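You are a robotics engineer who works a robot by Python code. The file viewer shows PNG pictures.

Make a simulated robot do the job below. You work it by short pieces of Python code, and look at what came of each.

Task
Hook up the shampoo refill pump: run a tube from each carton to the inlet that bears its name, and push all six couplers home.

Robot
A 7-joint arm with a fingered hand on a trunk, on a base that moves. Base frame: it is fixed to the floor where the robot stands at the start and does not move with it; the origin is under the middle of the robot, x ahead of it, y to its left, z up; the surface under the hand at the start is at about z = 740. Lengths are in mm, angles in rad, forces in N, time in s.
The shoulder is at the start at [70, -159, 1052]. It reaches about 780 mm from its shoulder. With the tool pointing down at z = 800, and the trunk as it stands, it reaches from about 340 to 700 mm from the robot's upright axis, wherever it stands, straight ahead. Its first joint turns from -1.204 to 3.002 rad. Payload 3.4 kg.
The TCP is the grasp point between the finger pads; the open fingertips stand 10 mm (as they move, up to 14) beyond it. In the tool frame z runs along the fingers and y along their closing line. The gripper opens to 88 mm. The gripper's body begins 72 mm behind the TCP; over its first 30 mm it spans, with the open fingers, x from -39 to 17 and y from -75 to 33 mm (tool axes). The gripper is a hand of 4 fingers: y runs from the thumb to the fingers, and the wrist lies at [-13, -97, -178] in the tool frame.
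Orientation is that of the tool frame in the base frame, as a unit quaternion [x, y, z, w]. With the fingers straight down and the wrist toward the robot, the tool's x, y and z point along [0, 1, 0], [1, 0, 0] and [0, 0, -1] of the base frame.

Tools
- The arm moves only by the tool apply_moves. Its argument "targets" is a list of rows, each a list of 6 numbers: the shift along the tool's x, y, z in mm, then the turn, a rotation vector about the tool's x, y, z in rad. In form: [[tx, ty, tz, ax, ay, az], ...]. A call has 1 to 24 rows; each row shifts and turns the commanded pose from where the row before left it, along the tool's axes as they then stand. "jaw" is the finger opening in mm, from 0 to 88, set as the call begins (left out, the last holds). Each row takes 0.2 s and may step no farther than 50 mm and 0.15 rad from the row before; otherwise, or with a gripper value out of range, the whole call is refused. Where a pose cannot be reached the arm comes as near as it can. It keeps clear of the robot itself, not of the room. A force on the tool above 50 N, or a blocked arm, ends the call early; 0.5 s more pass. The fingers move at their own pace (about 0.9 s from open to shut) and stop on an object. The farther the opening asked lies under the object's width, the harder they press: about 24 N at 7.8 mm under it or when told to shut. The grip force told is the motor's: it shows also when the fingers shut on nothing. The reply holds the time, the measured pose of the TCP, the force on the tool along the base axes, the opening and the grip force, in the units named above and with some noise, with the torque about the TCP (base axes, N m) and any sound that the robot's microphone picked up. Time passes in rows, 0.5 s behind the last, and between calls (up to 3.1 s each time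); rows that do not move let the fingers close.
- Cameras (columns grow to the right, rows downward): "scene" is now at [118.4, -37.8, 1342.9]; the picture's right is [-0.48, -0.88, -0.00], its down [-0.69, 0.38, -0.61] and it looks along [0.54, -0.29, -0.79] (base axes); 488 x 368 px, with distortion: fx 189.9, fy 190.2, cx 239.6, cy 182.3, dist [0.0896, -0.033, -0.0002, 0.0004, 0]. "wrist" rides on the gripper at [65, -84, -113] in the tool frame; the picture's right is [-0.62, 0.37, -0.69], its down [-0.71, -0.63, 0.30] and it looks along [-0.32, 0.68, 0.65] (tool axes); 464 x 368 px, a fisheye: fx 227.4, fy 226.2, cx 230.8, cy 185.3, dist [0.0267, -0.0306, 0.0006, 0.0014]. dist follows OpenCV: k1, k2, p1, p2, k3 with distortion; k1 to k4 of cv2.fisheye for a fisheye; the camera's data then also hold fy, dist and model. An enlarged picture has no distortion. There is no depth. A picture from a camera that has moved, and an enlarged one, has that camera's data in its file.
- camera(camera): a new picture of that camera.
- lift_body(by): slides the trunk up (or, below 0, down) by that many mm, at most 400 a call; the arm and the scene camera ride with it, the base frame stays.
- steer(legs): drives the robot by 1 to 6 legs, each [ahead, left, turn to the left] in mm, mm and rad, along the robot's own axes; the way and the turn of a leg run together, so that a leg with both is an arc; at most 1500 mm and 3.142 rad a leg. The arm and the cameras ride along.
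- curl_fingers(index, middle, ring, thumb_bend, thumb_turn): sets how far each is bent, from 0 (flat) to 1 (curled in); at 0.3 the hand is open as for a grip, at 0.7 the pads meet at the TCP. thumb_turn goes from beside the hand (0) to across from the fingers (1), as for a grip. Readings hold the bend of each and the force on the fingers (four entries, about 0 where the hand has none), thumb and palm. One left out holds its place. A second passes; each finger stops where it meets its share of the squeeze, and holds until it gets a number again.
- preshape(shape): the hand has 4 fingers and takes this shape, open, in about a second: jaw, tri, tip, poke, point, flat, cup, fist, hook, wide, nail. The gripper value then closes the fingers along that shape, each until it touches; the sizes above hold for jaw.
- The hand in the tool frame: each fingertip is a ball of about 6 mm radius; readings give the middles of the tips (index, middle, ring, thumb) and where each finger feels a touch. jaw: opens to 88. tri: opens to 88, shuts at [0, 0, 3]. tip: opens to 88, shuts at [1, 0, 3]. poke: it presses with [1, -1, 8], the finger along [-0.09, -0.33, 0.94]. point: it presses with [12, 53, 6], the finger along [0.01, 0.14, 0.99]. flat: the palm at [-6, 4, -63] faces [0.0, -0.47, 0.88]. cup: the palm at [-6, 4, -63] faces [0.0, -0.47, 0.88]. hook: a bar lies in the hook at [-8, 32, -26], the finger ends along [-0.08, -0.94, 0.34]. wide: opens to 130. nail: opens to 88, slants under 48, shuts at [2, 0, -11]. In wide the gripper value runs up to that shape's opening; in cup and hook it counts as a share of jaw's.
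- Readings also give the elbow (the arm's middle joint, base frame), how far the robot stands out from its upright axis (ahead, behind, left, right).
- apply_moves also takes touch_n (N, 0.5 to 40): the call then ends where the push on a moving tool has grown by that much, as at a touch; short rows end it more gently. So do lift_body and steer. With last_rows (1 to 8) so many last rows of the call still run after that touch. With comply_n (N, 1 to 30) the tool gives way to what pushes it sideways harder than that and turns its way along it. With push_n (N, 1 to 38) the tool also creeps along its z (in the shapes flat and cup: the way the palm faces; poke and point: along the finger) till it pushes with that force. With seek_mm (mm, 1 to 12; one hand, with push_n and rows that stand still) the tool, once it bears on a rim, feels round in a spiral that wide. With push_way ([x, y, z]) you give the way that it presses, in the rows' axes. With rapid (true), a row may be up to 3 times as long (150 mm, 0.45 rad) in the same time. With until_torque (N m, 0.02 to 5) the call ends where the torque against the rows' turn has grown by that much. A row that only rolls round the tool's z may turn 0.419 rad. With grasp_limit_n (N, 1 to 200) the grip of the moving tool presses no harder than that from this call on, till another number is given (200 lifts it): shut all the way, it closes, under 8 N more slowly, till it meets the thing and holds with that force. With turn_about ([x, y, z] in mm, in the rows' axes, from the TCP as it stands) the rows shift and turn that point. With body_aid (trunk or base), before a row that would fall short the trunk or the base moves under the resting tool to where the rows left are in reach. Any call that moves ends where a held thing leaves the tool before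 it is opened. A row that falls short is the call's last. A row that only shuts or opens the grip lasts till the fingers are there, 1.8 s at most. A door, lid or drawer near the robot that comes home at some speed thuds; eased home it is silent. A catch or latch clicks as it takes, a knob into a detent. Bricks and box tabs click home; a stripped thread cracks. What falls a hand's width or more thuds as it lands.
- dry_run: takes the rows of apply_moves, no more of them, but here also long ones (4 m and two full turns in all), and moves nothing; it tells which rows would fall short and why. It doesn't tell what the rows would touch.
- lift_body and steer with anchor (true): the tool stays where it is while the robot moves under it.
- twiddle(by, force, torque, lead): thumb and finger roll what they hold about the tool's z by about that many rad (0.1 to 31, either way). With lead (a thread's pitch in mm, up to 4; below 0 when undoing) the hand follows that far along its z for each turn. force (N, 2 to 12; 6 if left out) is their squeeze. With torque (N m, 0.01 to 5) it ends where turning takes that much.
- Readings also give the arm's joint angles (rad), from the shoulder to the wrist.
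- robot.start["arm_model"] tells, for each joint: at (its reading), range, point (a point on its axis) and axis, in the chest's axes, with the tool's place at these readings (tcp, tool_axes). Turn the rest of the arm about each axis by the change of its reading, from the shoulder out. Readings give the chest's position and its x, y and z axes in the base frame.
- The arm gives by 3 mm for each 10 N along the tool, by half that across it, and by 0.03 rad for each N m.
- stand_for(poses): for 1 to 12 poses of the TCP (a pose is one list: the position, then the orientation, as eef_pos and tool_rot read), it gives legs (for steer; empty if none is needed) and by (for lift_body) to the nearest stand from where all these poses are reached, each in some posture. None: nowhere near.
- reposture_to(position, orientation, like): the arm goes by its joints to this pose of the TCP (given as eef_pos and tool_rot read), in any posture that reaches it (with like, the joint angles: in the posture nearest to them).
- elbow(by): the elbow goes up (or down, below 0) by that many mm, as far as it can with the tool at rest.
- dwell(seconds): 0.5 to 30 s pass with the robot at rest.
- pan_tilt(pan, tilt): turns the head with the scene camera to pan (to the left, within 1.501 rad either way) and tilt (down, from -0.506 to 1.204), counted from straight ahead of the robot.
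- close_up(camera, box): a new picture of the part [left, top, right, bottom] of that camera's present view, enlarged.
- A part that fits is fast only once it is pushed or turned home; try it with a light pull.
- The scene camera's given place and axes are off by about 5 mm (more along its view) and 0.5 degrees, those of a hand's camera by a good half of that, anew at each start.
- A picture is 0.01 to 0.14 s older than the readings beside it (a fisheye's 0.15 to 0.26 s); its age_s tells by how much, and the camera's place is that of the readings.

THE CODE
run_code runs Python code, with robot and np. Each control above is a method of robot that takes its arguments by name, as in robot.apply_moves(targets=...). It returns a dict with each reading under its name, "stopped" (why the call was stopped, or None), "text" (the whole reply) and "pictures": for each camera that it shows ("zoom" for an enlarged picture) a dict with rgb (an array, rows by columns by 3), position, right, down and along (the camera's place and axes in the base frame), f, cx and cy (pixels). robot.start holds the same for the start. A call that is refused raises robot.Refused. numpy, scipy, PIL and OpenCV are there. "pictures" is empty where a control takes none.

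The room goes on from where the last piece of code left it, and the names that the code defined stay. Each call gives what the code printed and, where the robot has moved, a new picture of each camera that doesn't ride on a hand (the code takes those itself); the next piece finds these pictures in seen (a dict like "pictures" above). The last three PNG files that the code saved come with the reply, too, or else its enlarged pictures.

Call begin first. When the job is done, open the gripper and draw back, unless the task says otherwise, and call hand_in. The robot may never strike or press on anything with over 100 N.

Request:
begin()

```text
The code runs in /workdir/runs/start0.
time_s: 0.0
eef_pos: [457.7, 15.7, 1195.0]
tool_rot: [0.707, 0.707, 0.0, 0.0]
ft_force: [-0.6, 0.1, -0.5]
torque: [-0.01, 0.01, 0.0]
opening: 87.9
grasp_force: 0.1
shape: jaw
bend: [0.3, 0.3, 0.3, 0.3, 0.97]
finger forces: [0.0, 0.0, 0.1, 0.0, 0.1, 0.0]
fingertips: [[5.0, 49.1, 1.5], [-9.0, 50.5, 2.8], [-22.6, 50.1, 0.4], [0.3, -49.3, 1.3]]
joint angles: [2.625, 0.365, 1.272, 1.471, 1.965, 1.473, -2.112]
elbow: [210.2, -230.9, 1285.0]
trunk travel left (down, up): [-675.0, 165.0]
robot x, y, heading: [-1.4, -2.4, -0.006]
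stands out: [521.0, 225.0, 226.0, 305.0]
chest position: [0.5, -1.1, 1052.0]
chest axes: [[1.0, 0.0, -0.0004], [0.0, 1.0, 0.0008], [0.0004, -0.0008, 1.0]]
head pan, tilt: [-0.496, 0.909]
at 0 s; pictures: scene
```

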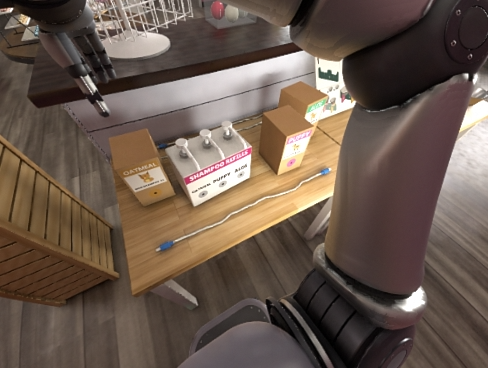

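```python
from PIL import Image
import json
print(robot.start.keys())
print(robot.start['arm_model'])
print(robot.start['text'])
def save(p,name,scale=1):
    im=Image.fromarray(p['rgb'])
    if scale!=1: im=im.resize((int(im.width*scale),int(im.height*scale)),Image.LANCZOS)
    im.save(name)
r=robot.camera(camera='wrist'); 
print({k:v for k,v in r['pictures']['wrist'].items() if k!='rgb'})
save(r['pictures']['wrist'],'w.png',2)
r=robot.close_up(camera='scene',box=[90,60,350,280])
print({k:(v if k!='rgb' else v.shape) for k,v in r['pictures']['zoom'].items()})
save(r['pictures']['zoom'],'z.png',1)
r=robot.close_up(camera='scene',box=[160,110,260,210])
save(r['pictures']['zoom'],'z2.png',1)
```

```text
dict_keys(['stopped', 'text', 'time_s', 'eef_pos', 'tool_rot', 'ft_force', 'torque', 'opening', 'grasp_force', 'shape', 'bend', 'finger forces', 'fingertips', 'joint angles', 'elbow', 'trunk travel left (down, up)', 'robot x, y, heading', 'stands out', 'chest position', 'chest axes', 'head pan, tilt', 'pictures', 'arm_model'])
{'at': [2.62428, 0.36408, 1.27235, 1.47166, 1.96472, 1.47288, -2.11115], 'range': [[-1.15192, 2.96706], [-0.40143, 2.56563], [-2.56563, 2.56563], [0.03491, 2.51327], [-2.86234, 2.86234], [-2.00713, 2.00713], [-3.00197, 3.00197]], 'point': [[69.6, -91.3, 0.4], [69.6, -158.0, 0.4], [108.3, -187.8, 68.6], [210.9, -231.9, 232.0], [266.5, -164.7, 276.1], [359.5, 5.0, 321.8], [392.6, 4.9, 277.9]], 'axis': [[0.0, -1.0, 0.0008], [0.8693, -0.0004, -0.4943], [0.4619, -0.3555, 0.8126], [-0.7791, 0.2753, 0.5632], [0.4675, 0.8536, 0.2296], [-0.6847, 0.514, -0.5167], [0.6021, -0.0005, -0.7984]], 'slides': [False, False, False, False, False, False, False], 'tcp': [456.4, 17.5, 144.0], 'tool_axes': [[-0.0001, 1.0, -0.0007], [1.0, 0.0001, 0.0004], [0.0004, -0.0007, -1.0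]]}
time_s: 0.0
eef_pos: [457.7, 15.7, 1195.0]
tool_rot: [0.707, 0.707, 0.0, 0.0]
ft_force: [-0.6, 0.1, -0.5]
torque: [-0.01, 0.01, 0.0]
opening: 87.9
grasp_force: 0.1
shape: jaw
bend: [0.3, 0.3, 0.3, 0.3, 0.97]
finger forces: [0.0, 0.0, 0.1, 0.0, 0.1, 0.0]
fingertips: [[5.0, 49.1, 1.5], [-9.0, 50.5, 2.8], [-22.6, 50.1, 0.4], [0.3, -49.3, 1.3]]
joint angles: [2.625, 0.365, 1.272, 1.471, 1.965, 1.473, -2.112]
elbow: [210.2, -230.9, 1285.0]
trunk travel left (down, up): [-675.0, 165.0]
robot x, y, heading: [-1.4, -2.4, -0.006]
stands out: [521.0, 225.0, 226.0, 305.0]
chest position: [0.5, -1.1, 1052.0]
chest axes: [[1.0, 0.0, -0.0004], [0.0, 1.0, 0.0008], [0.0004, -0.0008, 1.0]]
head pan, tilt: [-0.496, 0.909]
{'position': array([ 374. ,   81.4, 1308.3]), 'right': array([ 0.3692, -0.6204,  0.6919]), 'down': array([-0.6292, -0.7148, -0.3052]), 'along': array([ 0.684 , -0.3227, -0.6542]), 'f': 227.4, 'cx': 230.8, 'cy': 185.3, 'fy': 226.2, 'dist': array([ 0.0267, -0.0306,  0.0006,  0.0014]), 'model': 'fisheye', 'age_s': 0.225}
{'position': array([ 118.4,  -37.8, 1342.9]), 'right': array([-4.761e-01, -8.794e-01, -5.000e-04]), 'down': array([-0.6942,  0.3762, -0.6136]), 'along': array([ 0.5398, -0.2918, -0.7896]), 'f': 330.4, 'cx': 275.5, 'cy': 206.1, 'age_s': 0.101, 'rgb': (372, 488, 3)}
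at 0 s; pictures: w.png, z.png, z2.png
```

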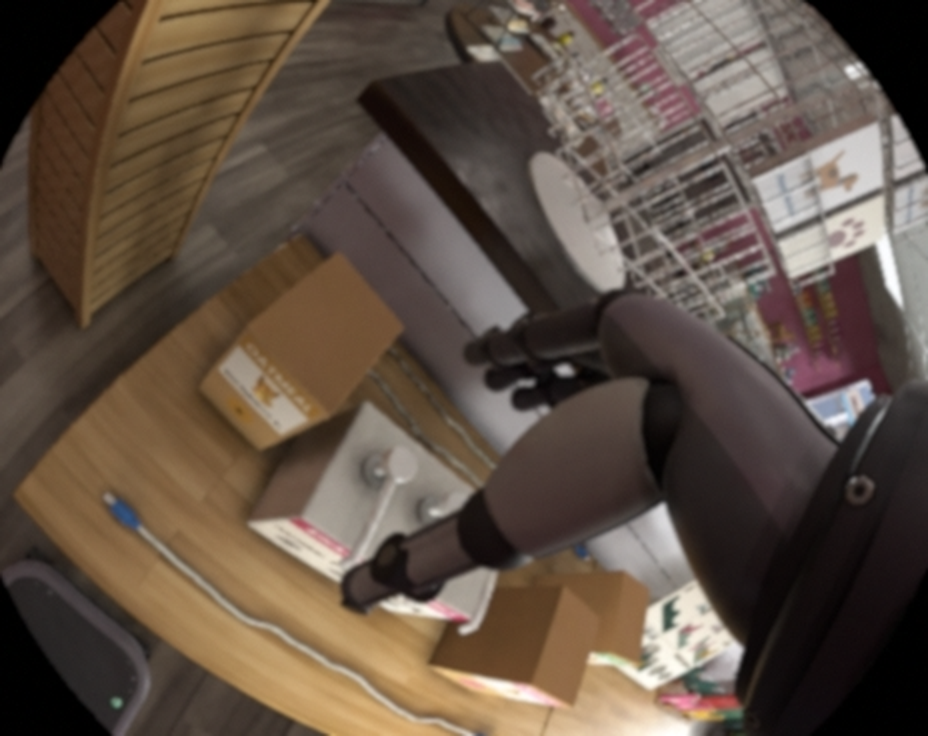

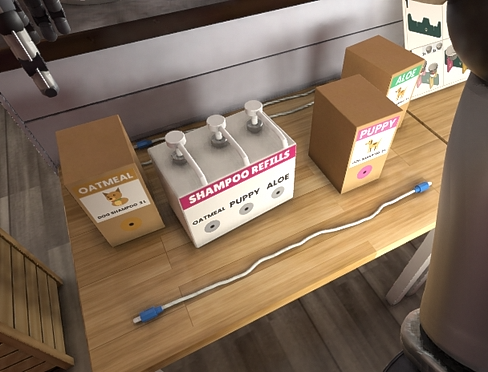

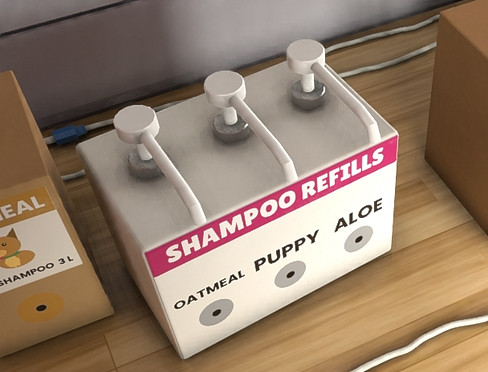

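```python
import cv2
from scipy.spatial.transform import Rotation as Rot
np.set_printoptions(precision=3,suppress=True,linewidth=160)
def ray(p,u,v):
    K=np.array([[p['f'],0,p['cx']],[0,p.get('fy',p['f']),p['cy']],[0,0,1.]])
    pt=np.array([[[u,v]]],float)
    if 'dist' in p and p['dist'] is not None:
        if p.get('model')=='fisheye': n=cv2.fisheye.undistortPoints(pt,K,np.array(p['dist'],float))[0,0]
        else: n=cv2.undistortPointsIter(pt,K,np.array(p['dist'],float),None,None,(3,100,1e-9))[0,0]
    else: n=[(u-p['cx'])/p['f'],(v-p['cy'])/p.get('fy',p['f'])]
    d=n[0]*np.array(p['right'])+n[1]*np.array(p['down'])+np.array(p['along'])
    return np.array(p['position'],float),d/np.linalg.norm(d)
def onz(p,u,v,z):
    o,d=ray(p,u,v); return o+d*(z-o[2])/d[2]
def onplane(p,u,v,p0,n):
    o,d=ray(p,u,v); return o+d*np.dot(np.array(p0)-o,n)/np.dot(d,n)
def proj(p,X):
    X=np.atleast_2d(np.array(X,float))-p['position']
    c=np.stack([X@p['right'],X@p['down'],X@p['along']],1)
    K=np.array([[p['f'],0,p['cx']],[0,p.get('fy',p['f']),p['cy']],[0,0,1.]])
    if 'dist' in p and p['dist'] is not None:
        if p.get('model')=='fisheye': return cv2.fisheye.projectPoints(c[None],np.zeros(3),np.zeros(3),K,np.array(p['dist'],float))[0][0]
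        return cv2.projectPoints(c,np.zeros(3),np.zeros(3),K,np.array(p['dist'],float))[0][:,0]
    return np.stack([K[0,0]*c[:,0]/c[:,2]+K[0,2],K[1,1]*c[:,1]/c[:,2]+K[1,2]],1)
def tri(obs):
    A=np.zeros((3,3));b=np.zeros(3);rs=[]
    for p,u,v in obs:
        o,d=ray(p,u,v);M=np.eye(3)-np.outer(d,d);A+=M;b+=M@o;rs.append((o,d))
    X=np.linalg.solve(A,b)
    return X,[round(float(np.linalg.norm(np.cross(X-o,d))),1) for o,d in rs]
Z={}
def zoom(cam,box,name,scale=2):
    r=robot.close_up(camera=cam,box=[int(b) for b in box]); p=r['pictures']['zoom']; Z[name]=p; save(p,name+'.png',scale); return p
def cam(c,name,scale=2):
    r=robot.camera(camera=c); p=r['pictures'][c]; Z[name]=p; save(p,name+'.png',scale); return p
zoom('scene',[135,220,195,265],'a1')
zoom('scene',[255,120,345,190],'a2')
zoom('scene',[120,135,200,215],'a3')
```

```text
at 0 s; pictures: a1.png, a2.png, a3.png
```

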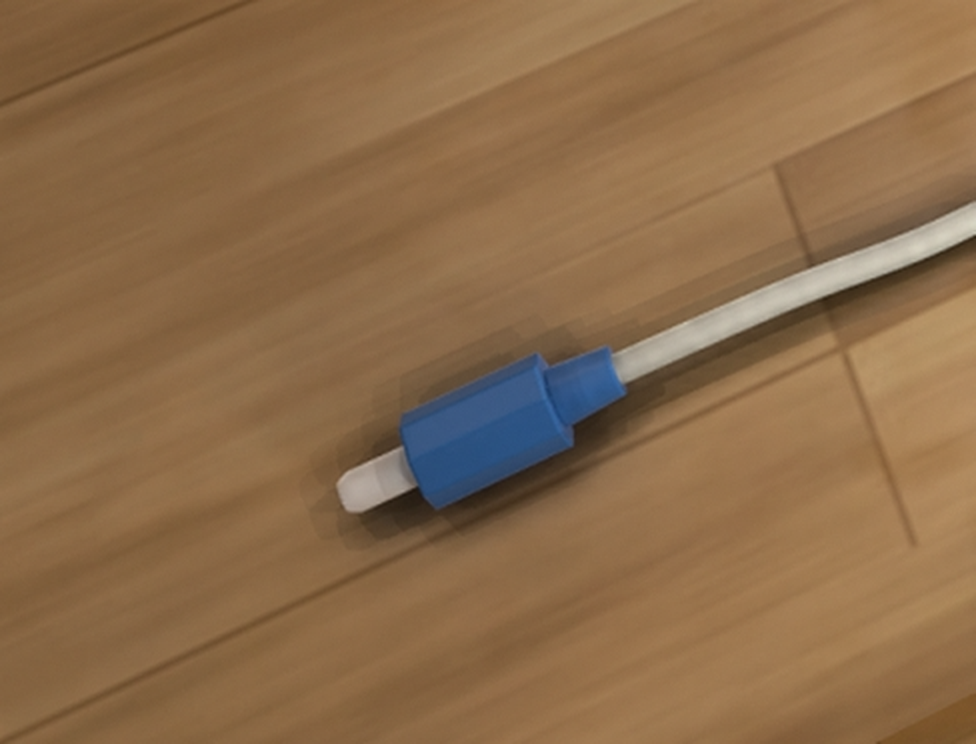

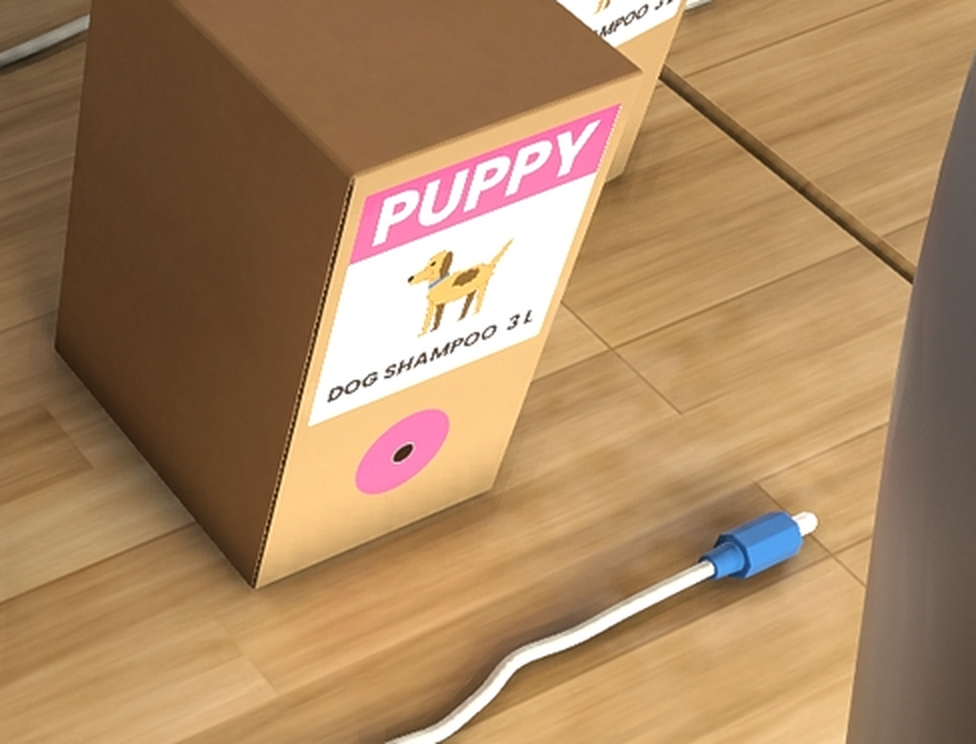

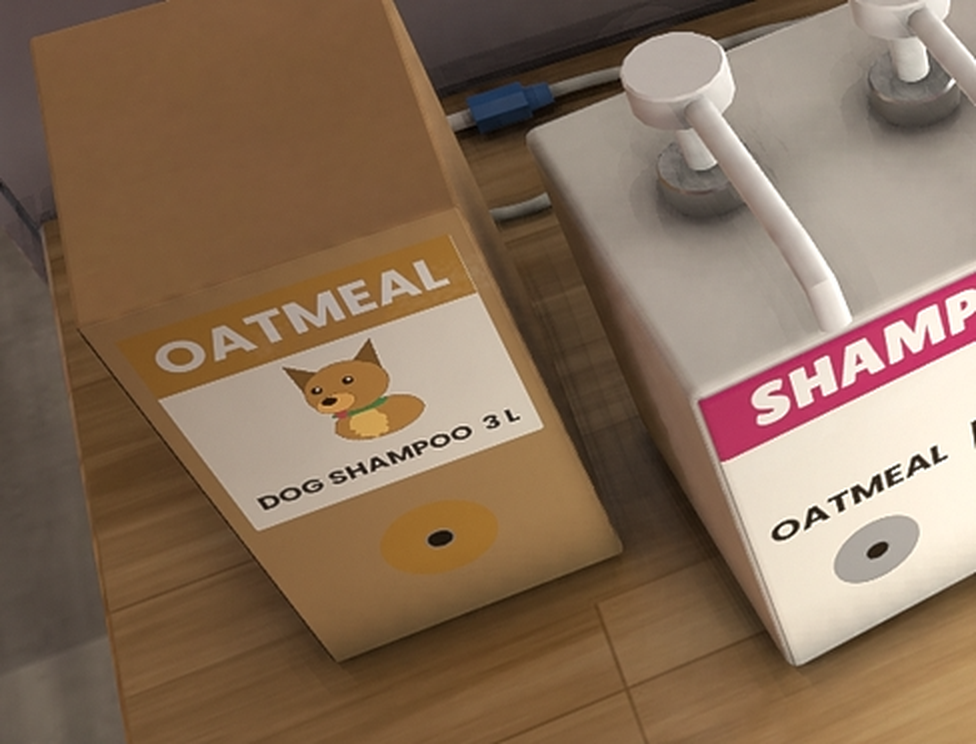

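```python
def P(n,u,v,z=740,s=2): return onz(Z[n],(u+.5)/s-.5,(v+.5)/s-.5,z)
print('coupler L tip',P('a1',340,495,748),'body front',P('a1',412,468,748),'body back',P('a1',560,400,748),'boot',P('a1',620,368,748))
print('width',P('a1',402,415,752),P('a1',437,507,745))
print('puppy',P('a2',57,347),P('a2',254,587),P('a2',494,487),'coupler',P('a2',815,520,748),P('a2',710,565,748))
print('oat',P('a3',340,660),P('a3',622,549),'pump',P('a3',795,665))
Z['s0']=robot.start['pictures']['scene']
for nm,(u,v) in dict(tablecorner=(132,292),tablefar=(100,140),edge=(333,195),pumpR=(251,179)).items(): print(nm,P('s0',u,v,740,1))
print(P('a3',510,105,748))
```

```text
coupler L tip [416.625  91.562 748.   ] body front [415.266  78.458 748.   ] body back [414.796  50.412 748.   ] boot [415.449  38.577 748.   ]
width [424.144  76.775 752.   ] [407.237  76.801 745.   ]
puppy [ 638.583 -417.56   740.   ] [ 489.34 -413.76  740.  ] [ 486.468 -528.728  740.   ] coupler [ 408.157 -621.025  748.   ] [ 410.198 -568.796  748.   ]
oat [598.5    93.179 740.   ] [597.241 -19.23  740.   ] pump [511.651 -62.394 740.   ]
tablecorner [339.647 173.242 740.   ]
tablefar [1058.072  191.547  740.   ]
edge [ 310.679 -539.864  740.   ]
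pumpR [ 523.386 -309.529  740.   ]
[876.855 -49.236 748.   ]
at 0 s; pictures: none, as the robot has not moved
```

```python
ims=[]
for i,(pan,tilt) in enumerate([(1.3,0.9),(0.3,0.5),(-1.4,0.9),(-0.5,0.2)]):
    r=robot.pan_tilt(pan=pan,tilt=tilt)
    p=robot.camera(camera='scene')['pictures']['scene']; Z['sv%d'%i]=p; ims.append(p['rgb'])
Image.fromarray(np.vstack([np.hstack(ims[:2]),np.hstack(ims[2:])])).resize((1464,1104),Image.LANCZOS).save('sv.png')
r=robot.pan_tilt(pan=-0.4,tilt=0.8)
print(r['text'])
```

```text
time_s: 9.0
eef_pos: [457.3, 15.6, 1195.2]
tool_rot: [0.707, 0.707, 0.001, 0.0]
ft_force: [0.9, -0.3, -0.3]
torque: [0.0, 0.0, -0.01]
opening: 87.9
grasp_force: 0.1
shape: jaw
bend: [0.3, 0.3, 0.3, 0.3, 0.97]
finger forces: [0.0, 0.0, 0.0, 0.1, 0.0, 0.0]
fingertips: [[5.0, 49.1, 1.5], [-9.0, 50.5, 2.8], [-22.6, 50.1, 0.4], [0.3, -49.3, 1.3]]
joint angles: [2.625, 0.365, 1.272, 1.473, 1.965, 1.473, -2.11]
elbow: [210.2, -230.9, 1285.0]
trunk travel left (down, up): [-675.0, 165.0]
robot x, y, heading: [-1.4, -2.4, -0.006]
stands out: [521.0, 225.0, 226.0, 305.0]
chest position: [0.5, -1.1, 1052.0]
chest axes: [[1.0, 0.0, -0.0004], [0.0, 1.0, 0.0008], [0.0004, -0.0008, 1.0]]
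head pan, tilt: [-0.4, 0.799]
at 9 s; pictures: scene, sv.png
```

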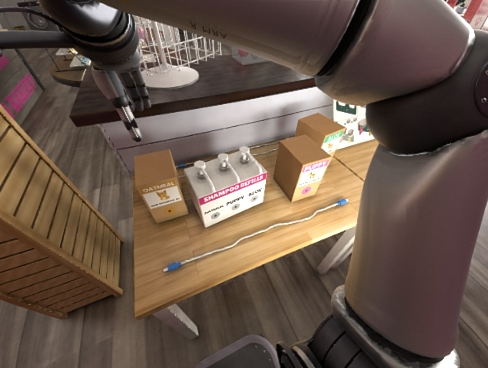

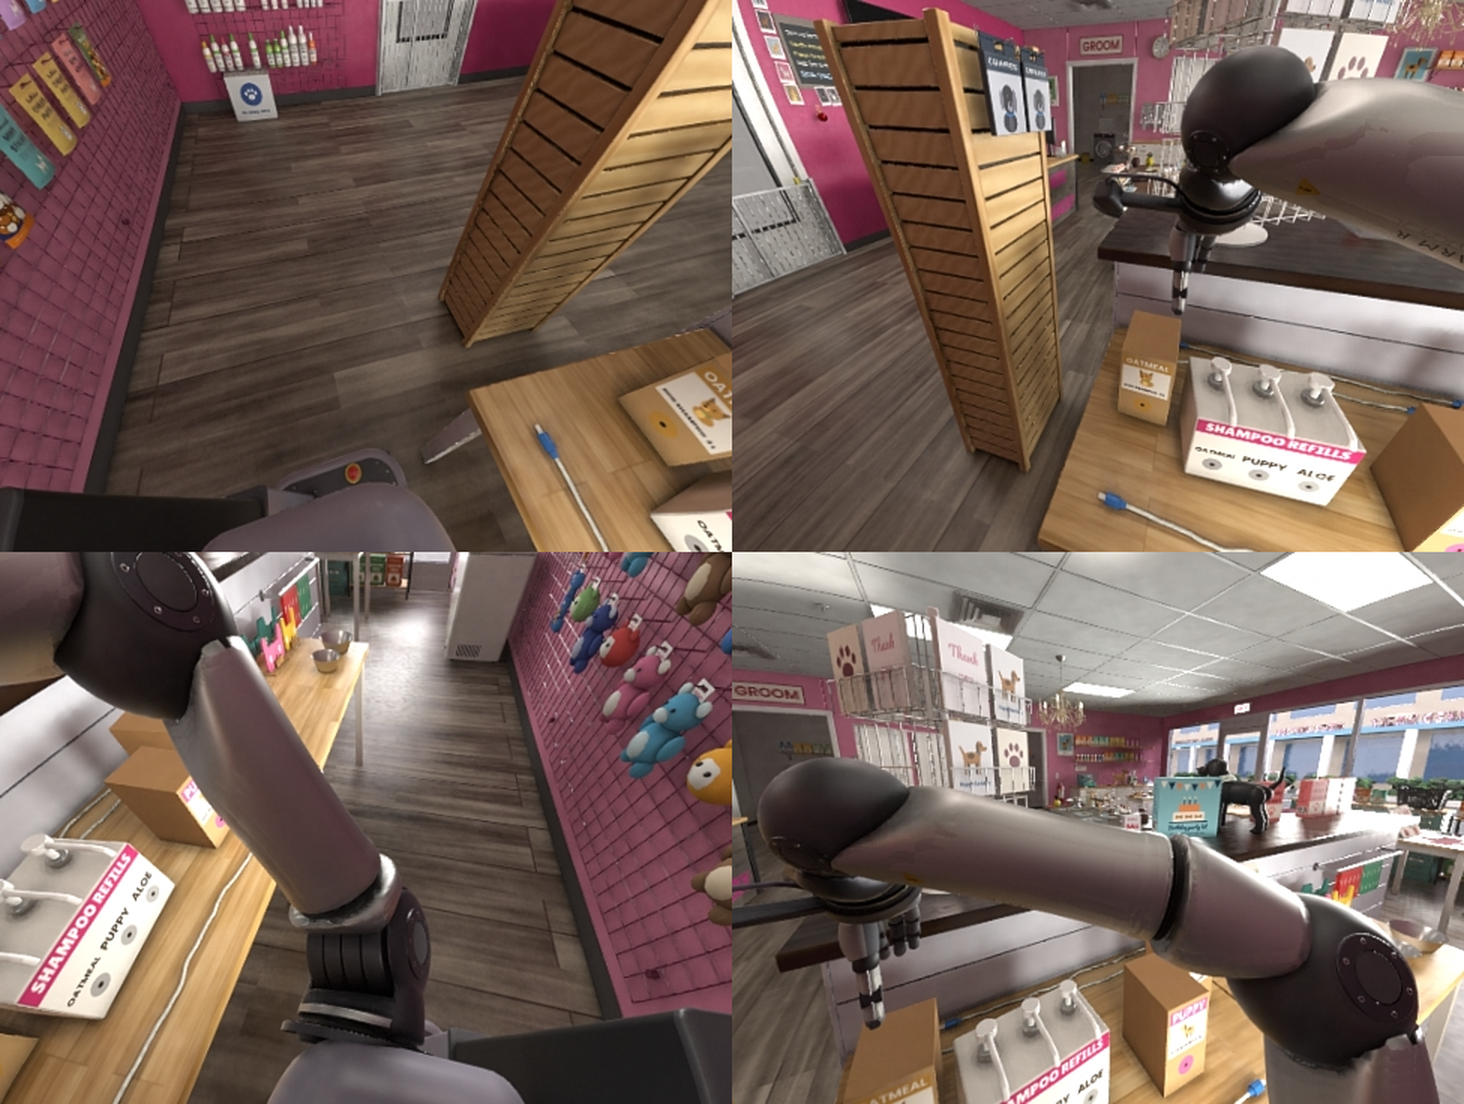

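```python
def Q(n,u,v,z): return onz(Z[n],u/1.5,v/1.5,z)
print('wall',Q('sv0',100,487,0),Q('sv0',183,115,0),Q('sv2',600,1010-552,0),Q('sv2',508,660-552,0))
print('slat',Q('sv0',468,347,0),Q('sv0',441,298,0),Q('sv0',535,328,0))
print('table leg',Q('sv0',425,462,0),Q('sv2',360,765-552,0))
Z['s1']=seen['scene']
print('counter corner',tri([(Z['s0'],28,96),(robot.camera(camera='wrist')['pictures']['wrist'],182,44)]))
zoom('scene',[60,70,260,220],'b1')
zoom('scene',[250,80,400,200],'b2')
```

```text
wall [-821.294  396.285    0.   ] [-804.95  3505.196    0.   ] [-817.69  -394.532    0.   ] [ -903.186 -3538.376     0.   ]
slat [746.22  511.448   0.   ] [746.802 808.547   0.   ] [1120.426  519.546    0.   ]
table leg [350.662 137.306   0.   ] [  333.192 -1673.693     0.   ]
counter corner (array([ 765.508,  202.09 , 1085.738]), [10.9, 10.9])
at 9 s; pictures: b1.png, b2.png
```

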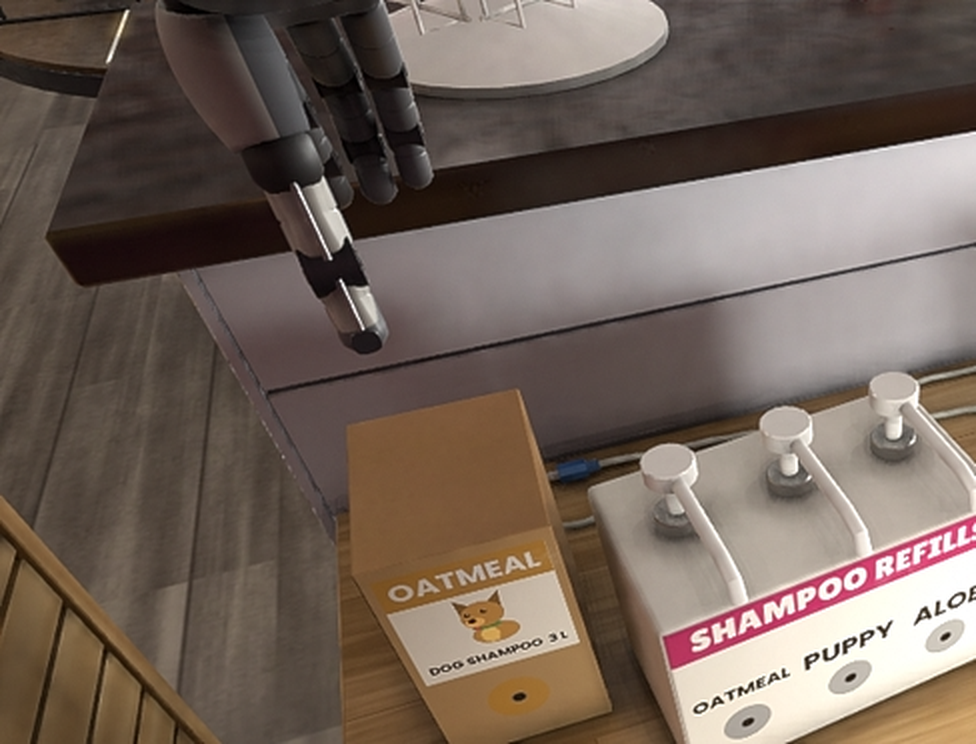

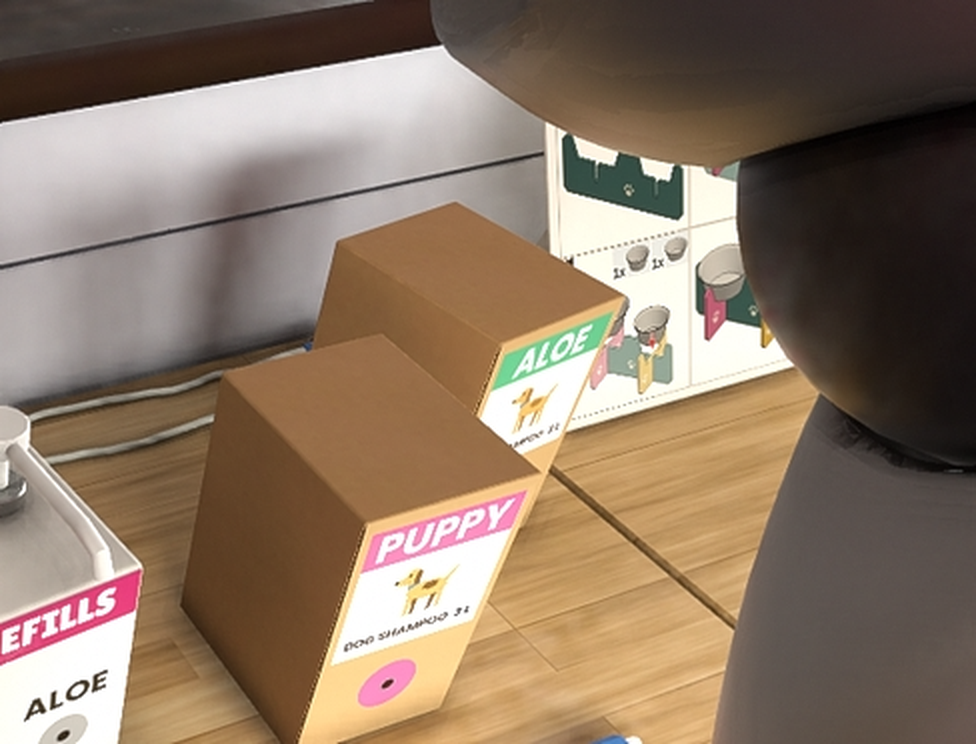

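```python
def st(r):
    print('t',r['time_s'],'pos',r['eef_pos'],'rot',r['tool_rot'],'F',r['ft_force'],'T',r['torque'],'open',r['opening'],'grip',r['grasp_force'],'stopped',r['stopped'])
r=robot.steer(legs=[[0,-300,0]]); st(r); print(r['robot x, y, heading'])
robot.pan_tilt(pan=0.0,tilt=0.7)
cam('scene','c0')
zoom('scene',[100,80,380,280],'c1')
cam('wrist','c2')
```

```text
t 11.2 pos [457.2, -289.3, 1195.0] rot [0.708, 0.706, -0.001, -0.001] F [-0.2, 1.1, 0.8] T [-0.05, -0.01, 0.01] open 87.9 grip 0.1 stopped None
[1.1, -306.1, 0.0]
at 12 s; pictures: scene, c0.png, c1.png, c2.png
```

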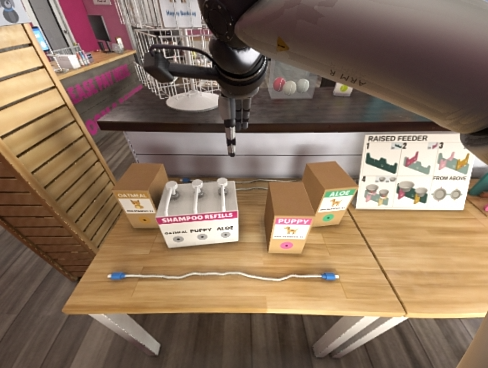

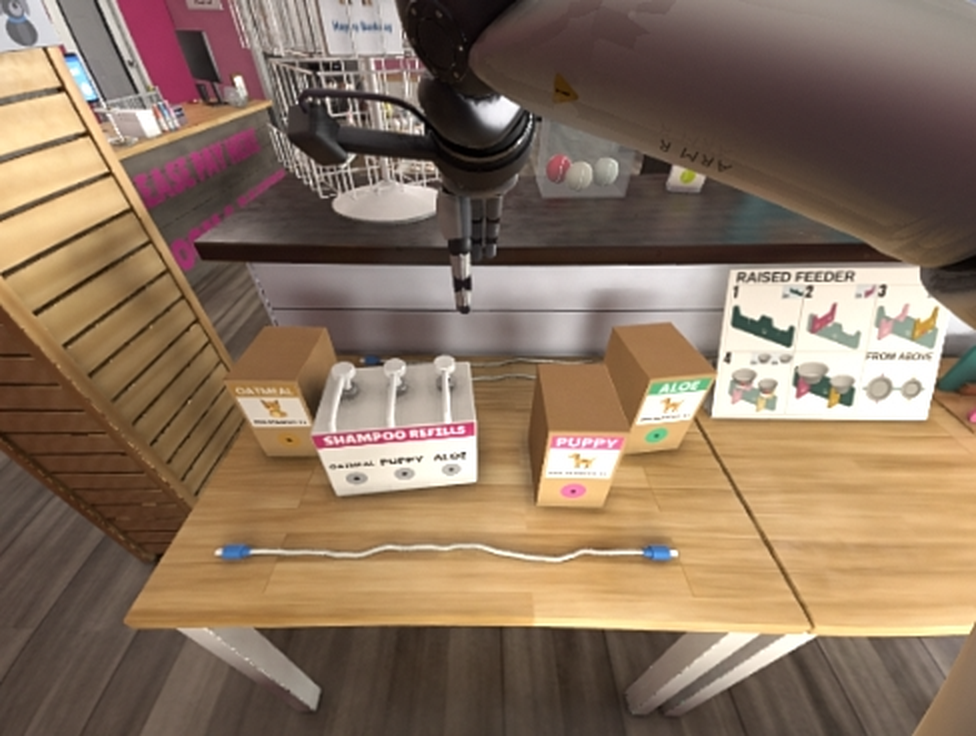

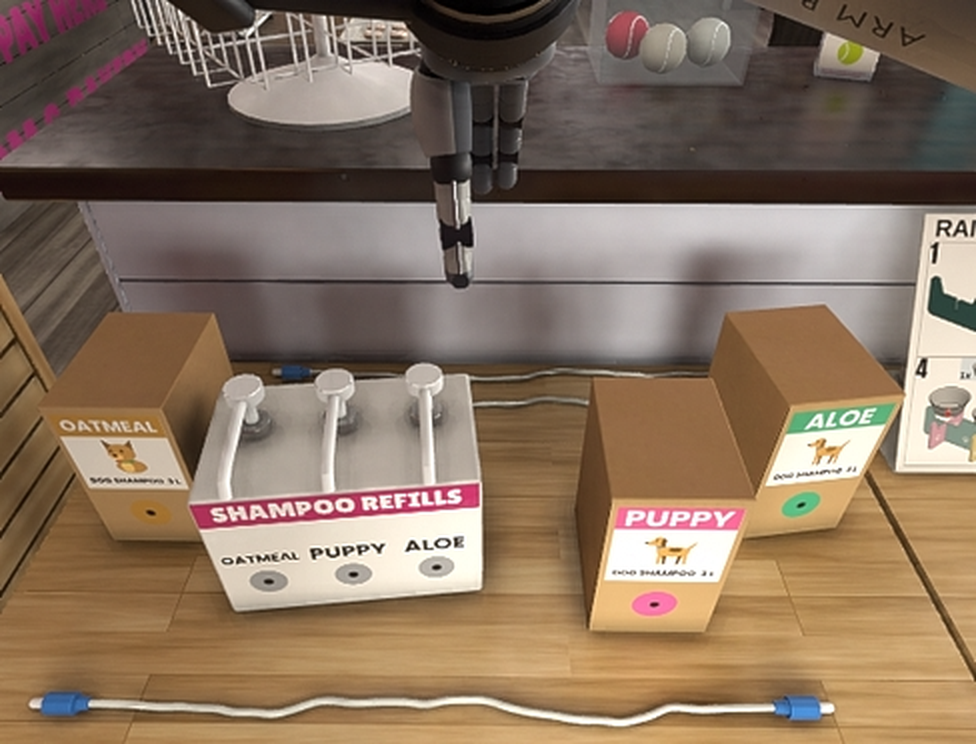

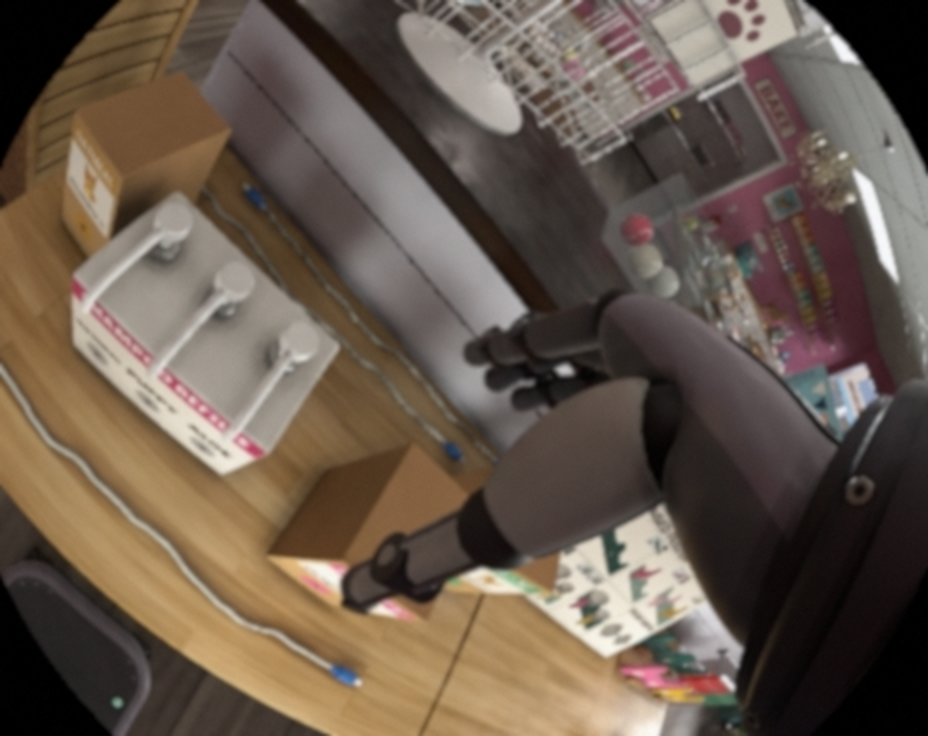

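```python
zoom('scene',[105,150,250,260],'d1')
zoom('scene',[245,150,390,260],'d2')
zoom('scene',[90,100,400,215],'d3')
```

```text
at 12 s; pictures: d1.png, d2.png, d3.png
```

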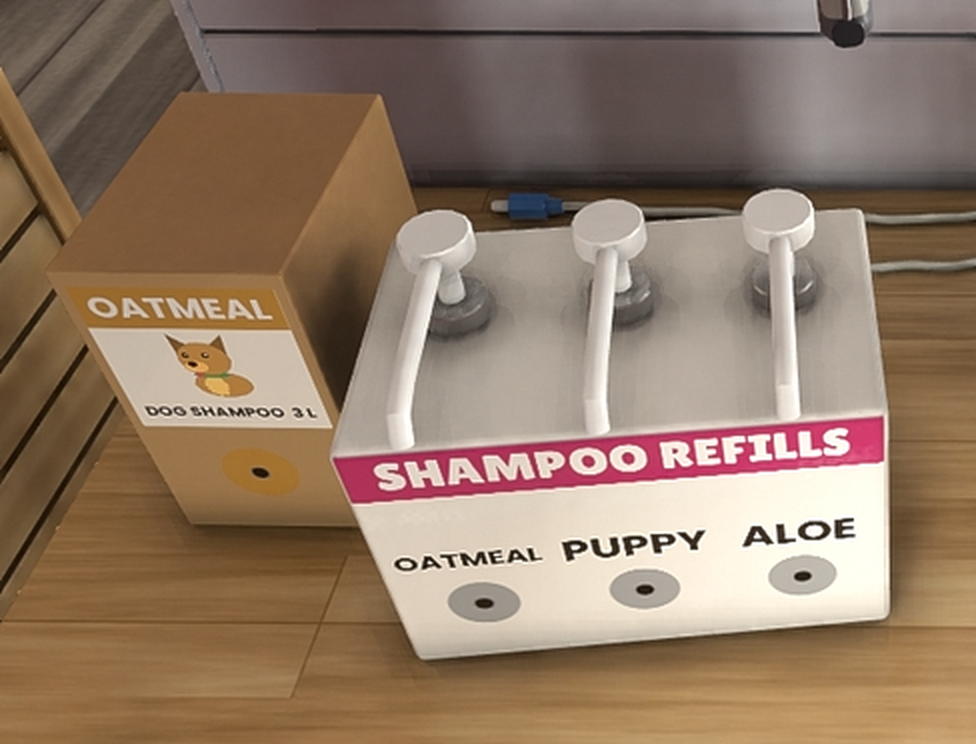

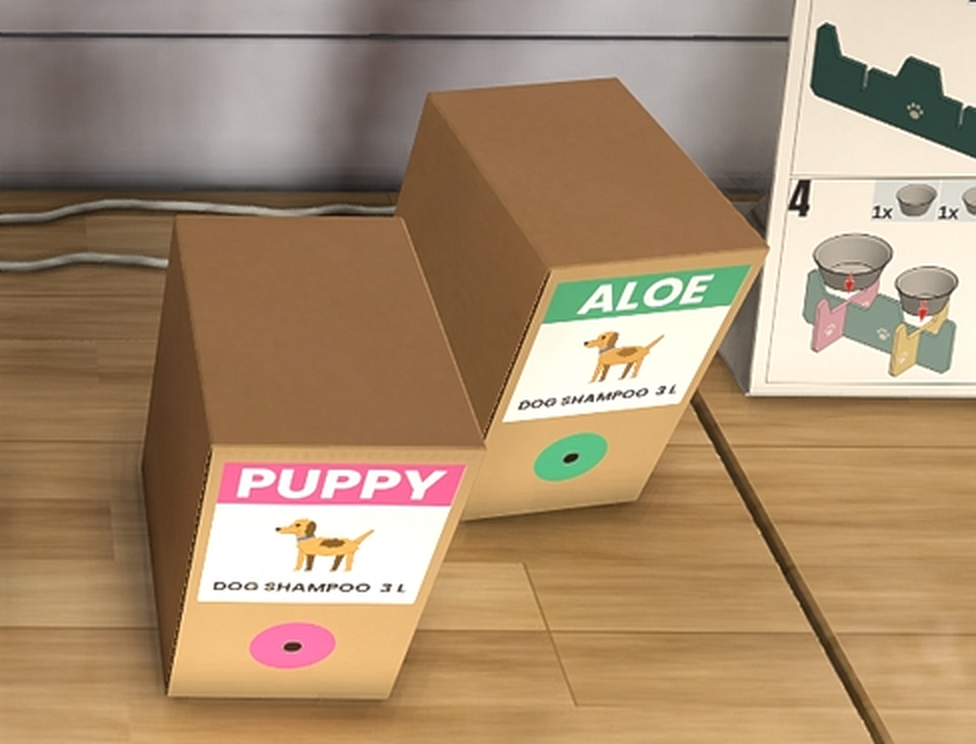

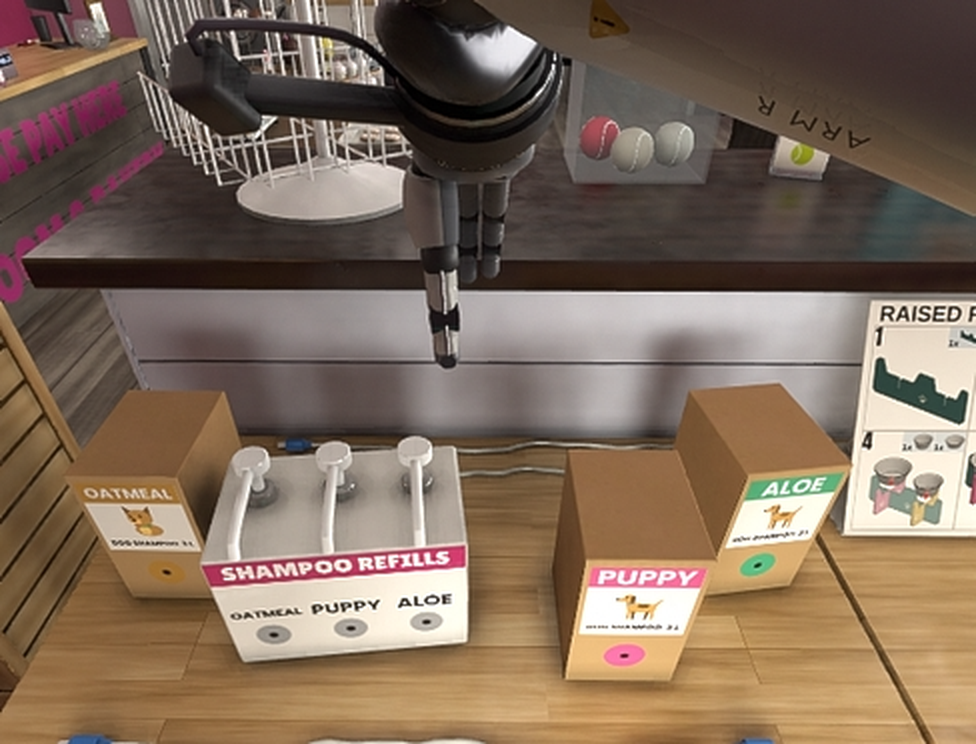

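```python
def O(n,u,v,s=2): return (Z[n],(u+.5)/s-.5,(v+.5)/s-.5)
print('oat port',tri([O('a3',440,538),O('d1',260,472)]))
print('oat BL',tri([O('a3',340,660),O('d1',192,524)]))
print('oat top FL',tri([O('a3',78,330),O('d1',48,273)]))
print('oat top FR',tri([O('a3',458,209),O('d1',280,276)]))
print('oat top BL',tri([O('b1',347,426),O('d1',181,94)]))
print('oat top BR',tri([O('b1',518,390),O('d1',380,95)]))
print('pump BL',tri([O('a3',795,665),O('d1',421,659)]))
print('in oat',tri([O('a3',877,550),O('d1',484,603)]))
print('in pup',tri([O('b1',850,678),O('d1',645,589)]))
print('in aloe',tri([O('b1',945,636),O('d1',802,576)]))
print('pump head',tri([O('b1',668,460),O('d1',435,232)]),tri([O('b1',894,388),O('d1',778,210)]))
print('pump spout',tri([O('b1',740,600),O('d1',401,443)]))
print('pump top FL',tri([O('a3',695,397),O('d1',332,455)]))
print('pump top BR',P('d1',862,211,888),'BL',P('a3',530,130,888))
print('pup port',tri([O('a2',403,452),O('d2',292,646)]))
print('pup BL',tri([O('a2',254,587),O('d2',168,696)]),'BR',tri([O('a2',494,487),O('d2',388,699)]))
print('pup top FL',tri([O('a2',354,177),O('d2',213,446)]),'FR',tri([O('a2',642,70),O('d2',486,447)]))
print('aloe top FL',tri([O('b2',501,346),O('d2',552,271)]),'FR',tri([O('b2',628,298),O('d2',768,247)]),'BL',tri([O('b2',338,241),O('d2',430,93)]),'BR',tri([O('b2',457,203),O('d2',617,78)]))
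print('counter top corner',tri([O('b1',47,236),O('d3',22,257)]),'bot',tri([O('b1',78,288),O('d3',38,288)]))
print('back coupler',tri([O('a3',470,112),O('d1',508,206)]),tri([O('a3',551,93),O('d1',563,207)]))
print('wall foot',P('d1',480,188),P('d2',100,192),P('d2',720,192))
print('sign',P('d2',750,394))
print('tube mid',P('d1',900,268,744),P('d2',100,260,744),P('d1',900,217,744),P('d2',100,206,744))
print('wrist: couplers',P('c2',452,452,748),P('c2',254,198,748),P('c2',345,675,748),P('c2',205,190,744))
```

```text
oat port (array([590.226,  37.134, 799.932]), [2.8, 2.8])
oat BL (array([591.587,  90.933, 752.974]), [2.7, 2.7])
oat top FL (array([596.616,  95.37 , 940.995]), [2.4, 2.4])
oat top FR (array([590.065, -18.071, 944.164]), [2.5, 2.5])
oat top BL (array([743.415,  92.019, 944.307]), [1.2, 1.2])
oat top BR (array([738.641, -21.108, 945.697]), [1.7, 1.7])
pump BL (array([506.246, -61.744, 752.67 ]), [2.4, 2.4])
in oat (array([ 507.991, -103.495,  799.493]), [2.6, 2.6])
in pup (array([ 517.408, -181.479,  798.112]), [1.8, 1.8])
in aloe (array([ 523.795, -259.9  ,  799.984]), [1.3, 1.3])
pump head (array([594.129, -95.397, 968.944]), [1.4, 1.4]) (array([ 607.491, -252.686,  969.592]), [1.8, 1.8])
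pump spout (array([ 486.382, -105.19 ,  947.574]), [1.5, 1.5])
pump top FL (array([506.689, -61.248, 914.543]), [2.4, 2.4])
pump top BR [ 707.776 -288.941  888.   ] BL [681.014 -49.491 888.   ]
pup port (array([ 479.541, -459.548,  803.807]), [2.2, 2.2])
pup BL (array([ 482.945, -405.412,  754.082]), [1.9, 1.9]) BR (array([ 477.595, -514.133,  758.762]), [2.2, 2.2])
pup top FL (array([ 482.077, -405.306,  947.616]), [1.9, 1.9]) FR (array([ 479.142, -515.224,  949.689]), [1.9, 1.9])
aloe top FL (array([ 589.018, -580.507,  946.902]), [0.9, 0.9]) FR (array([ 594.907, -682.303,  954.541]), [2.0, 2.0]) BL (array([ 732.96 , -561.758,  949.597]), [0.6, 0.6]) BR (array([ 742.469, -668.337,  952.31 ]), [0.9, 0.9])
counter top corner (array([ 856.303,  224.831, 1057.659]), [3.5, 3.5]) bot (array([ 865.313,  229.84 , 1015.563]), [2.1, 2.1])
back coupler (array([859.625, -30.649, 766.554]), [1.4, 1.4]) (array([862.694, -68.696, 761.509]), [2.4, 2.4])
wall foot [916.012   8.556 740.   ] [ 908.173 -405.57   740.   ] [ 904.796 -876.443  740.   ]
sign [ 699.522 -804.309  740.   ]
tube mid [ 818.417 -311.309  744.   ] [ 826.254 -398.817  744.   ] [ 874.448 -311.702  744.   ] [ 886.57 -403.61  744.  ]
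wrist: couplers [ 805.584 -566.139  748.   ] [861.207 -32.722 748.   ] [ 400.905 -581.559  748.   ] [800.491  23.481 744.   ]
at 12 s; pictures: none, as the robot has not moved
```

```python
Z0=[0,0,0,0,0,0]
ims=[]
for sh in ['tri','tip','nail','jaw']:
    r=robot.preshape(shape=sh); print(sh,r['opening'],r['bend'],r['fingertips'])
    r=robot.apply_moves(targets=[Z0]*3,jaw=18); print('   ',r['opening'],r['bend'],r['fingertips'])
    ims.append(robot.close_up(camera='wrist',box=[150,110,330,290])['pictures']['zoom']['rgb'])
    r=robot.apply_moves(targets=[Z0]*3,jaw=40); print('   ',r['opening'],r['bend'],r['fingertips'])
print([i.shape for i in ims])
Image.fromarray(np.vstack([np.hstack(ims[:2]),np.hstack(ims[2:])])).save('sh.png')
print(r['text'])
```

```text
tri 86.1 [0.31, 0.3, 0.92, 0.3, 0.97] [[7.5, 48.9, 2.4], [-6.4, 50.5, 2.9], [-20.7, -6.0, -41.0], [0.3, -49.3, 1.3]]
    18.0 [0.61, 0.62, 0.95, 0.62, 1.0] [[6.6, 14.5, 3.2], [-7.3, 14.5, 3.4], [-21.3, -6.1, -47.5], [0.3, -16.6, 2.3]]
    38.8 [0.51, 0.52, 0.95, 0.54, 1.0] [[7.9, 26.0, 2.8], [-6.6, 26.1, 2.9], [-21.3, -6.1, -47.5], [0.4, -26.2, 2.4]]
tip 77.2 [0.31, 0.91, 0.95, 0.34, 0.98] [[0.3, 49.0, 2.1], [-7.1, -3.3, -37.6], [-21.3, -6.1, -47.5], [0.0, -49.6, 2.9]]
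    17.8 [0.62, 0.93, 0.95, 0.62, 1.0] [[0.0, 13.5, 3.1], [-6.9, -3.0, -40.4], [-21.3, -6.1, -47.5], [-0.2, -15.8, 1.6]]
    39.6 [0.52, 0.93, 0.95, 0.52, 1.0] [[-0.8, 26.7, 3.0], [-7.1, -2.9, -39.2], [-21.3, -6.1, -47.5], [-0.1, -27.3, 1.7]]
nail 82.4 [0.31, 0.93, 0.95, 0.33, 0.98] [[0.1, 48.8, 2.9], [-7.1, -2.9, -39.2], [-21.3, -6.1, -47.5], [0.0, -50.1, 1.2]]
    16.9 [0.72, 0.93, 0.95, 0.5, 1.0] [[2.1, 14.1, -10.0], [-7.1, -2.9, -39.2], [-21.3, -6.1, -47.5], [2.1, -15.5, -11.0]]
    39.2 [0.6, 0.93, 0.95, 0.39, 1.0] [[0.9, 26.3, -10.0], [-7.1, -2.9, -39.2], [-21.3, -6.1, -47.5], [0.8, -26.4, -11.7]]
jaw 83.2 [0.31, 0.34, 0.36, 0.31, 0.97] [[5.6, 49.3, 2.5], [-9.2, 46.1, 3.9], [-23.5, 43.5, 2.6], [1.9, -49.1, 1.8]]
    17.8 [0.63, 0.62, 0.62, 0.63, 1.0] [[4.7, 15.1, 2.9], [-9.1, 15.4, 3.4], [-23.5, 15.0, -0.1], [-0.1, -14.2, 1.5]]
    39.4 [0.52, 0.52, 0.52, 0.52, 1.0] [[5.4, 26.3, 2.1], [-8.1, 26.0, 3.3], [-23.7, 25.6, -0.2], [0.4, -25.9, 3.2]]
[(464, 464, 3), (464, 464, 3), (464, 464, 3), (464, 464, 3)]
time_s: 29.7
eef_pos: [455.9, -290.7, 1194.9]
tool_rot: [0.708, 0.706, 0.0, -0.001]
ft_force: [0.0, 0.4, -0.2]
mean force: [0.33, -0.11, 0.2]
torque: [-0.01, 0.01, 0.0]
opening: 39.4
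grasp_force: 0.1
shape: jaw
bend: [0.52, 0.52, 0.52, 0.52, 1.0]
finger forces: [0.0, 0.0, 0.1, 0.1, 0.0, 0.0]
fingertips: [[5.4, 26.3, 2.1], [-8.1, 26.0, 3.3], [-23.7, 25.6, -0.2], [0.4, -25.9, 3.2]]
joint angles: [2.625, 0.361, 1.274, 1.471, 1.967, 1.473, -2.108]
elbow: [210.1, -538.7, 1284.6]
joints allow a turn about the tool's z of: [1.222, -0.873]
trunk travel left (down, up): [-675.0, 165.0]
robot x, y, heading: [1.1, -306.2, -0.001]
stands out: [511.0, 225.0, 240.0, 304.0]
chest position: [0.0, -305.2, 1052.3]
chest axes: [[1.0, -0.0044, -0.0004], [0.0044, 1.0, 0.0007], [0.0004, -0.0007, 1.0]]
head pan, tilt: [-0.002, 0.698]
at 30 s; pictures: scene, sh.png
```

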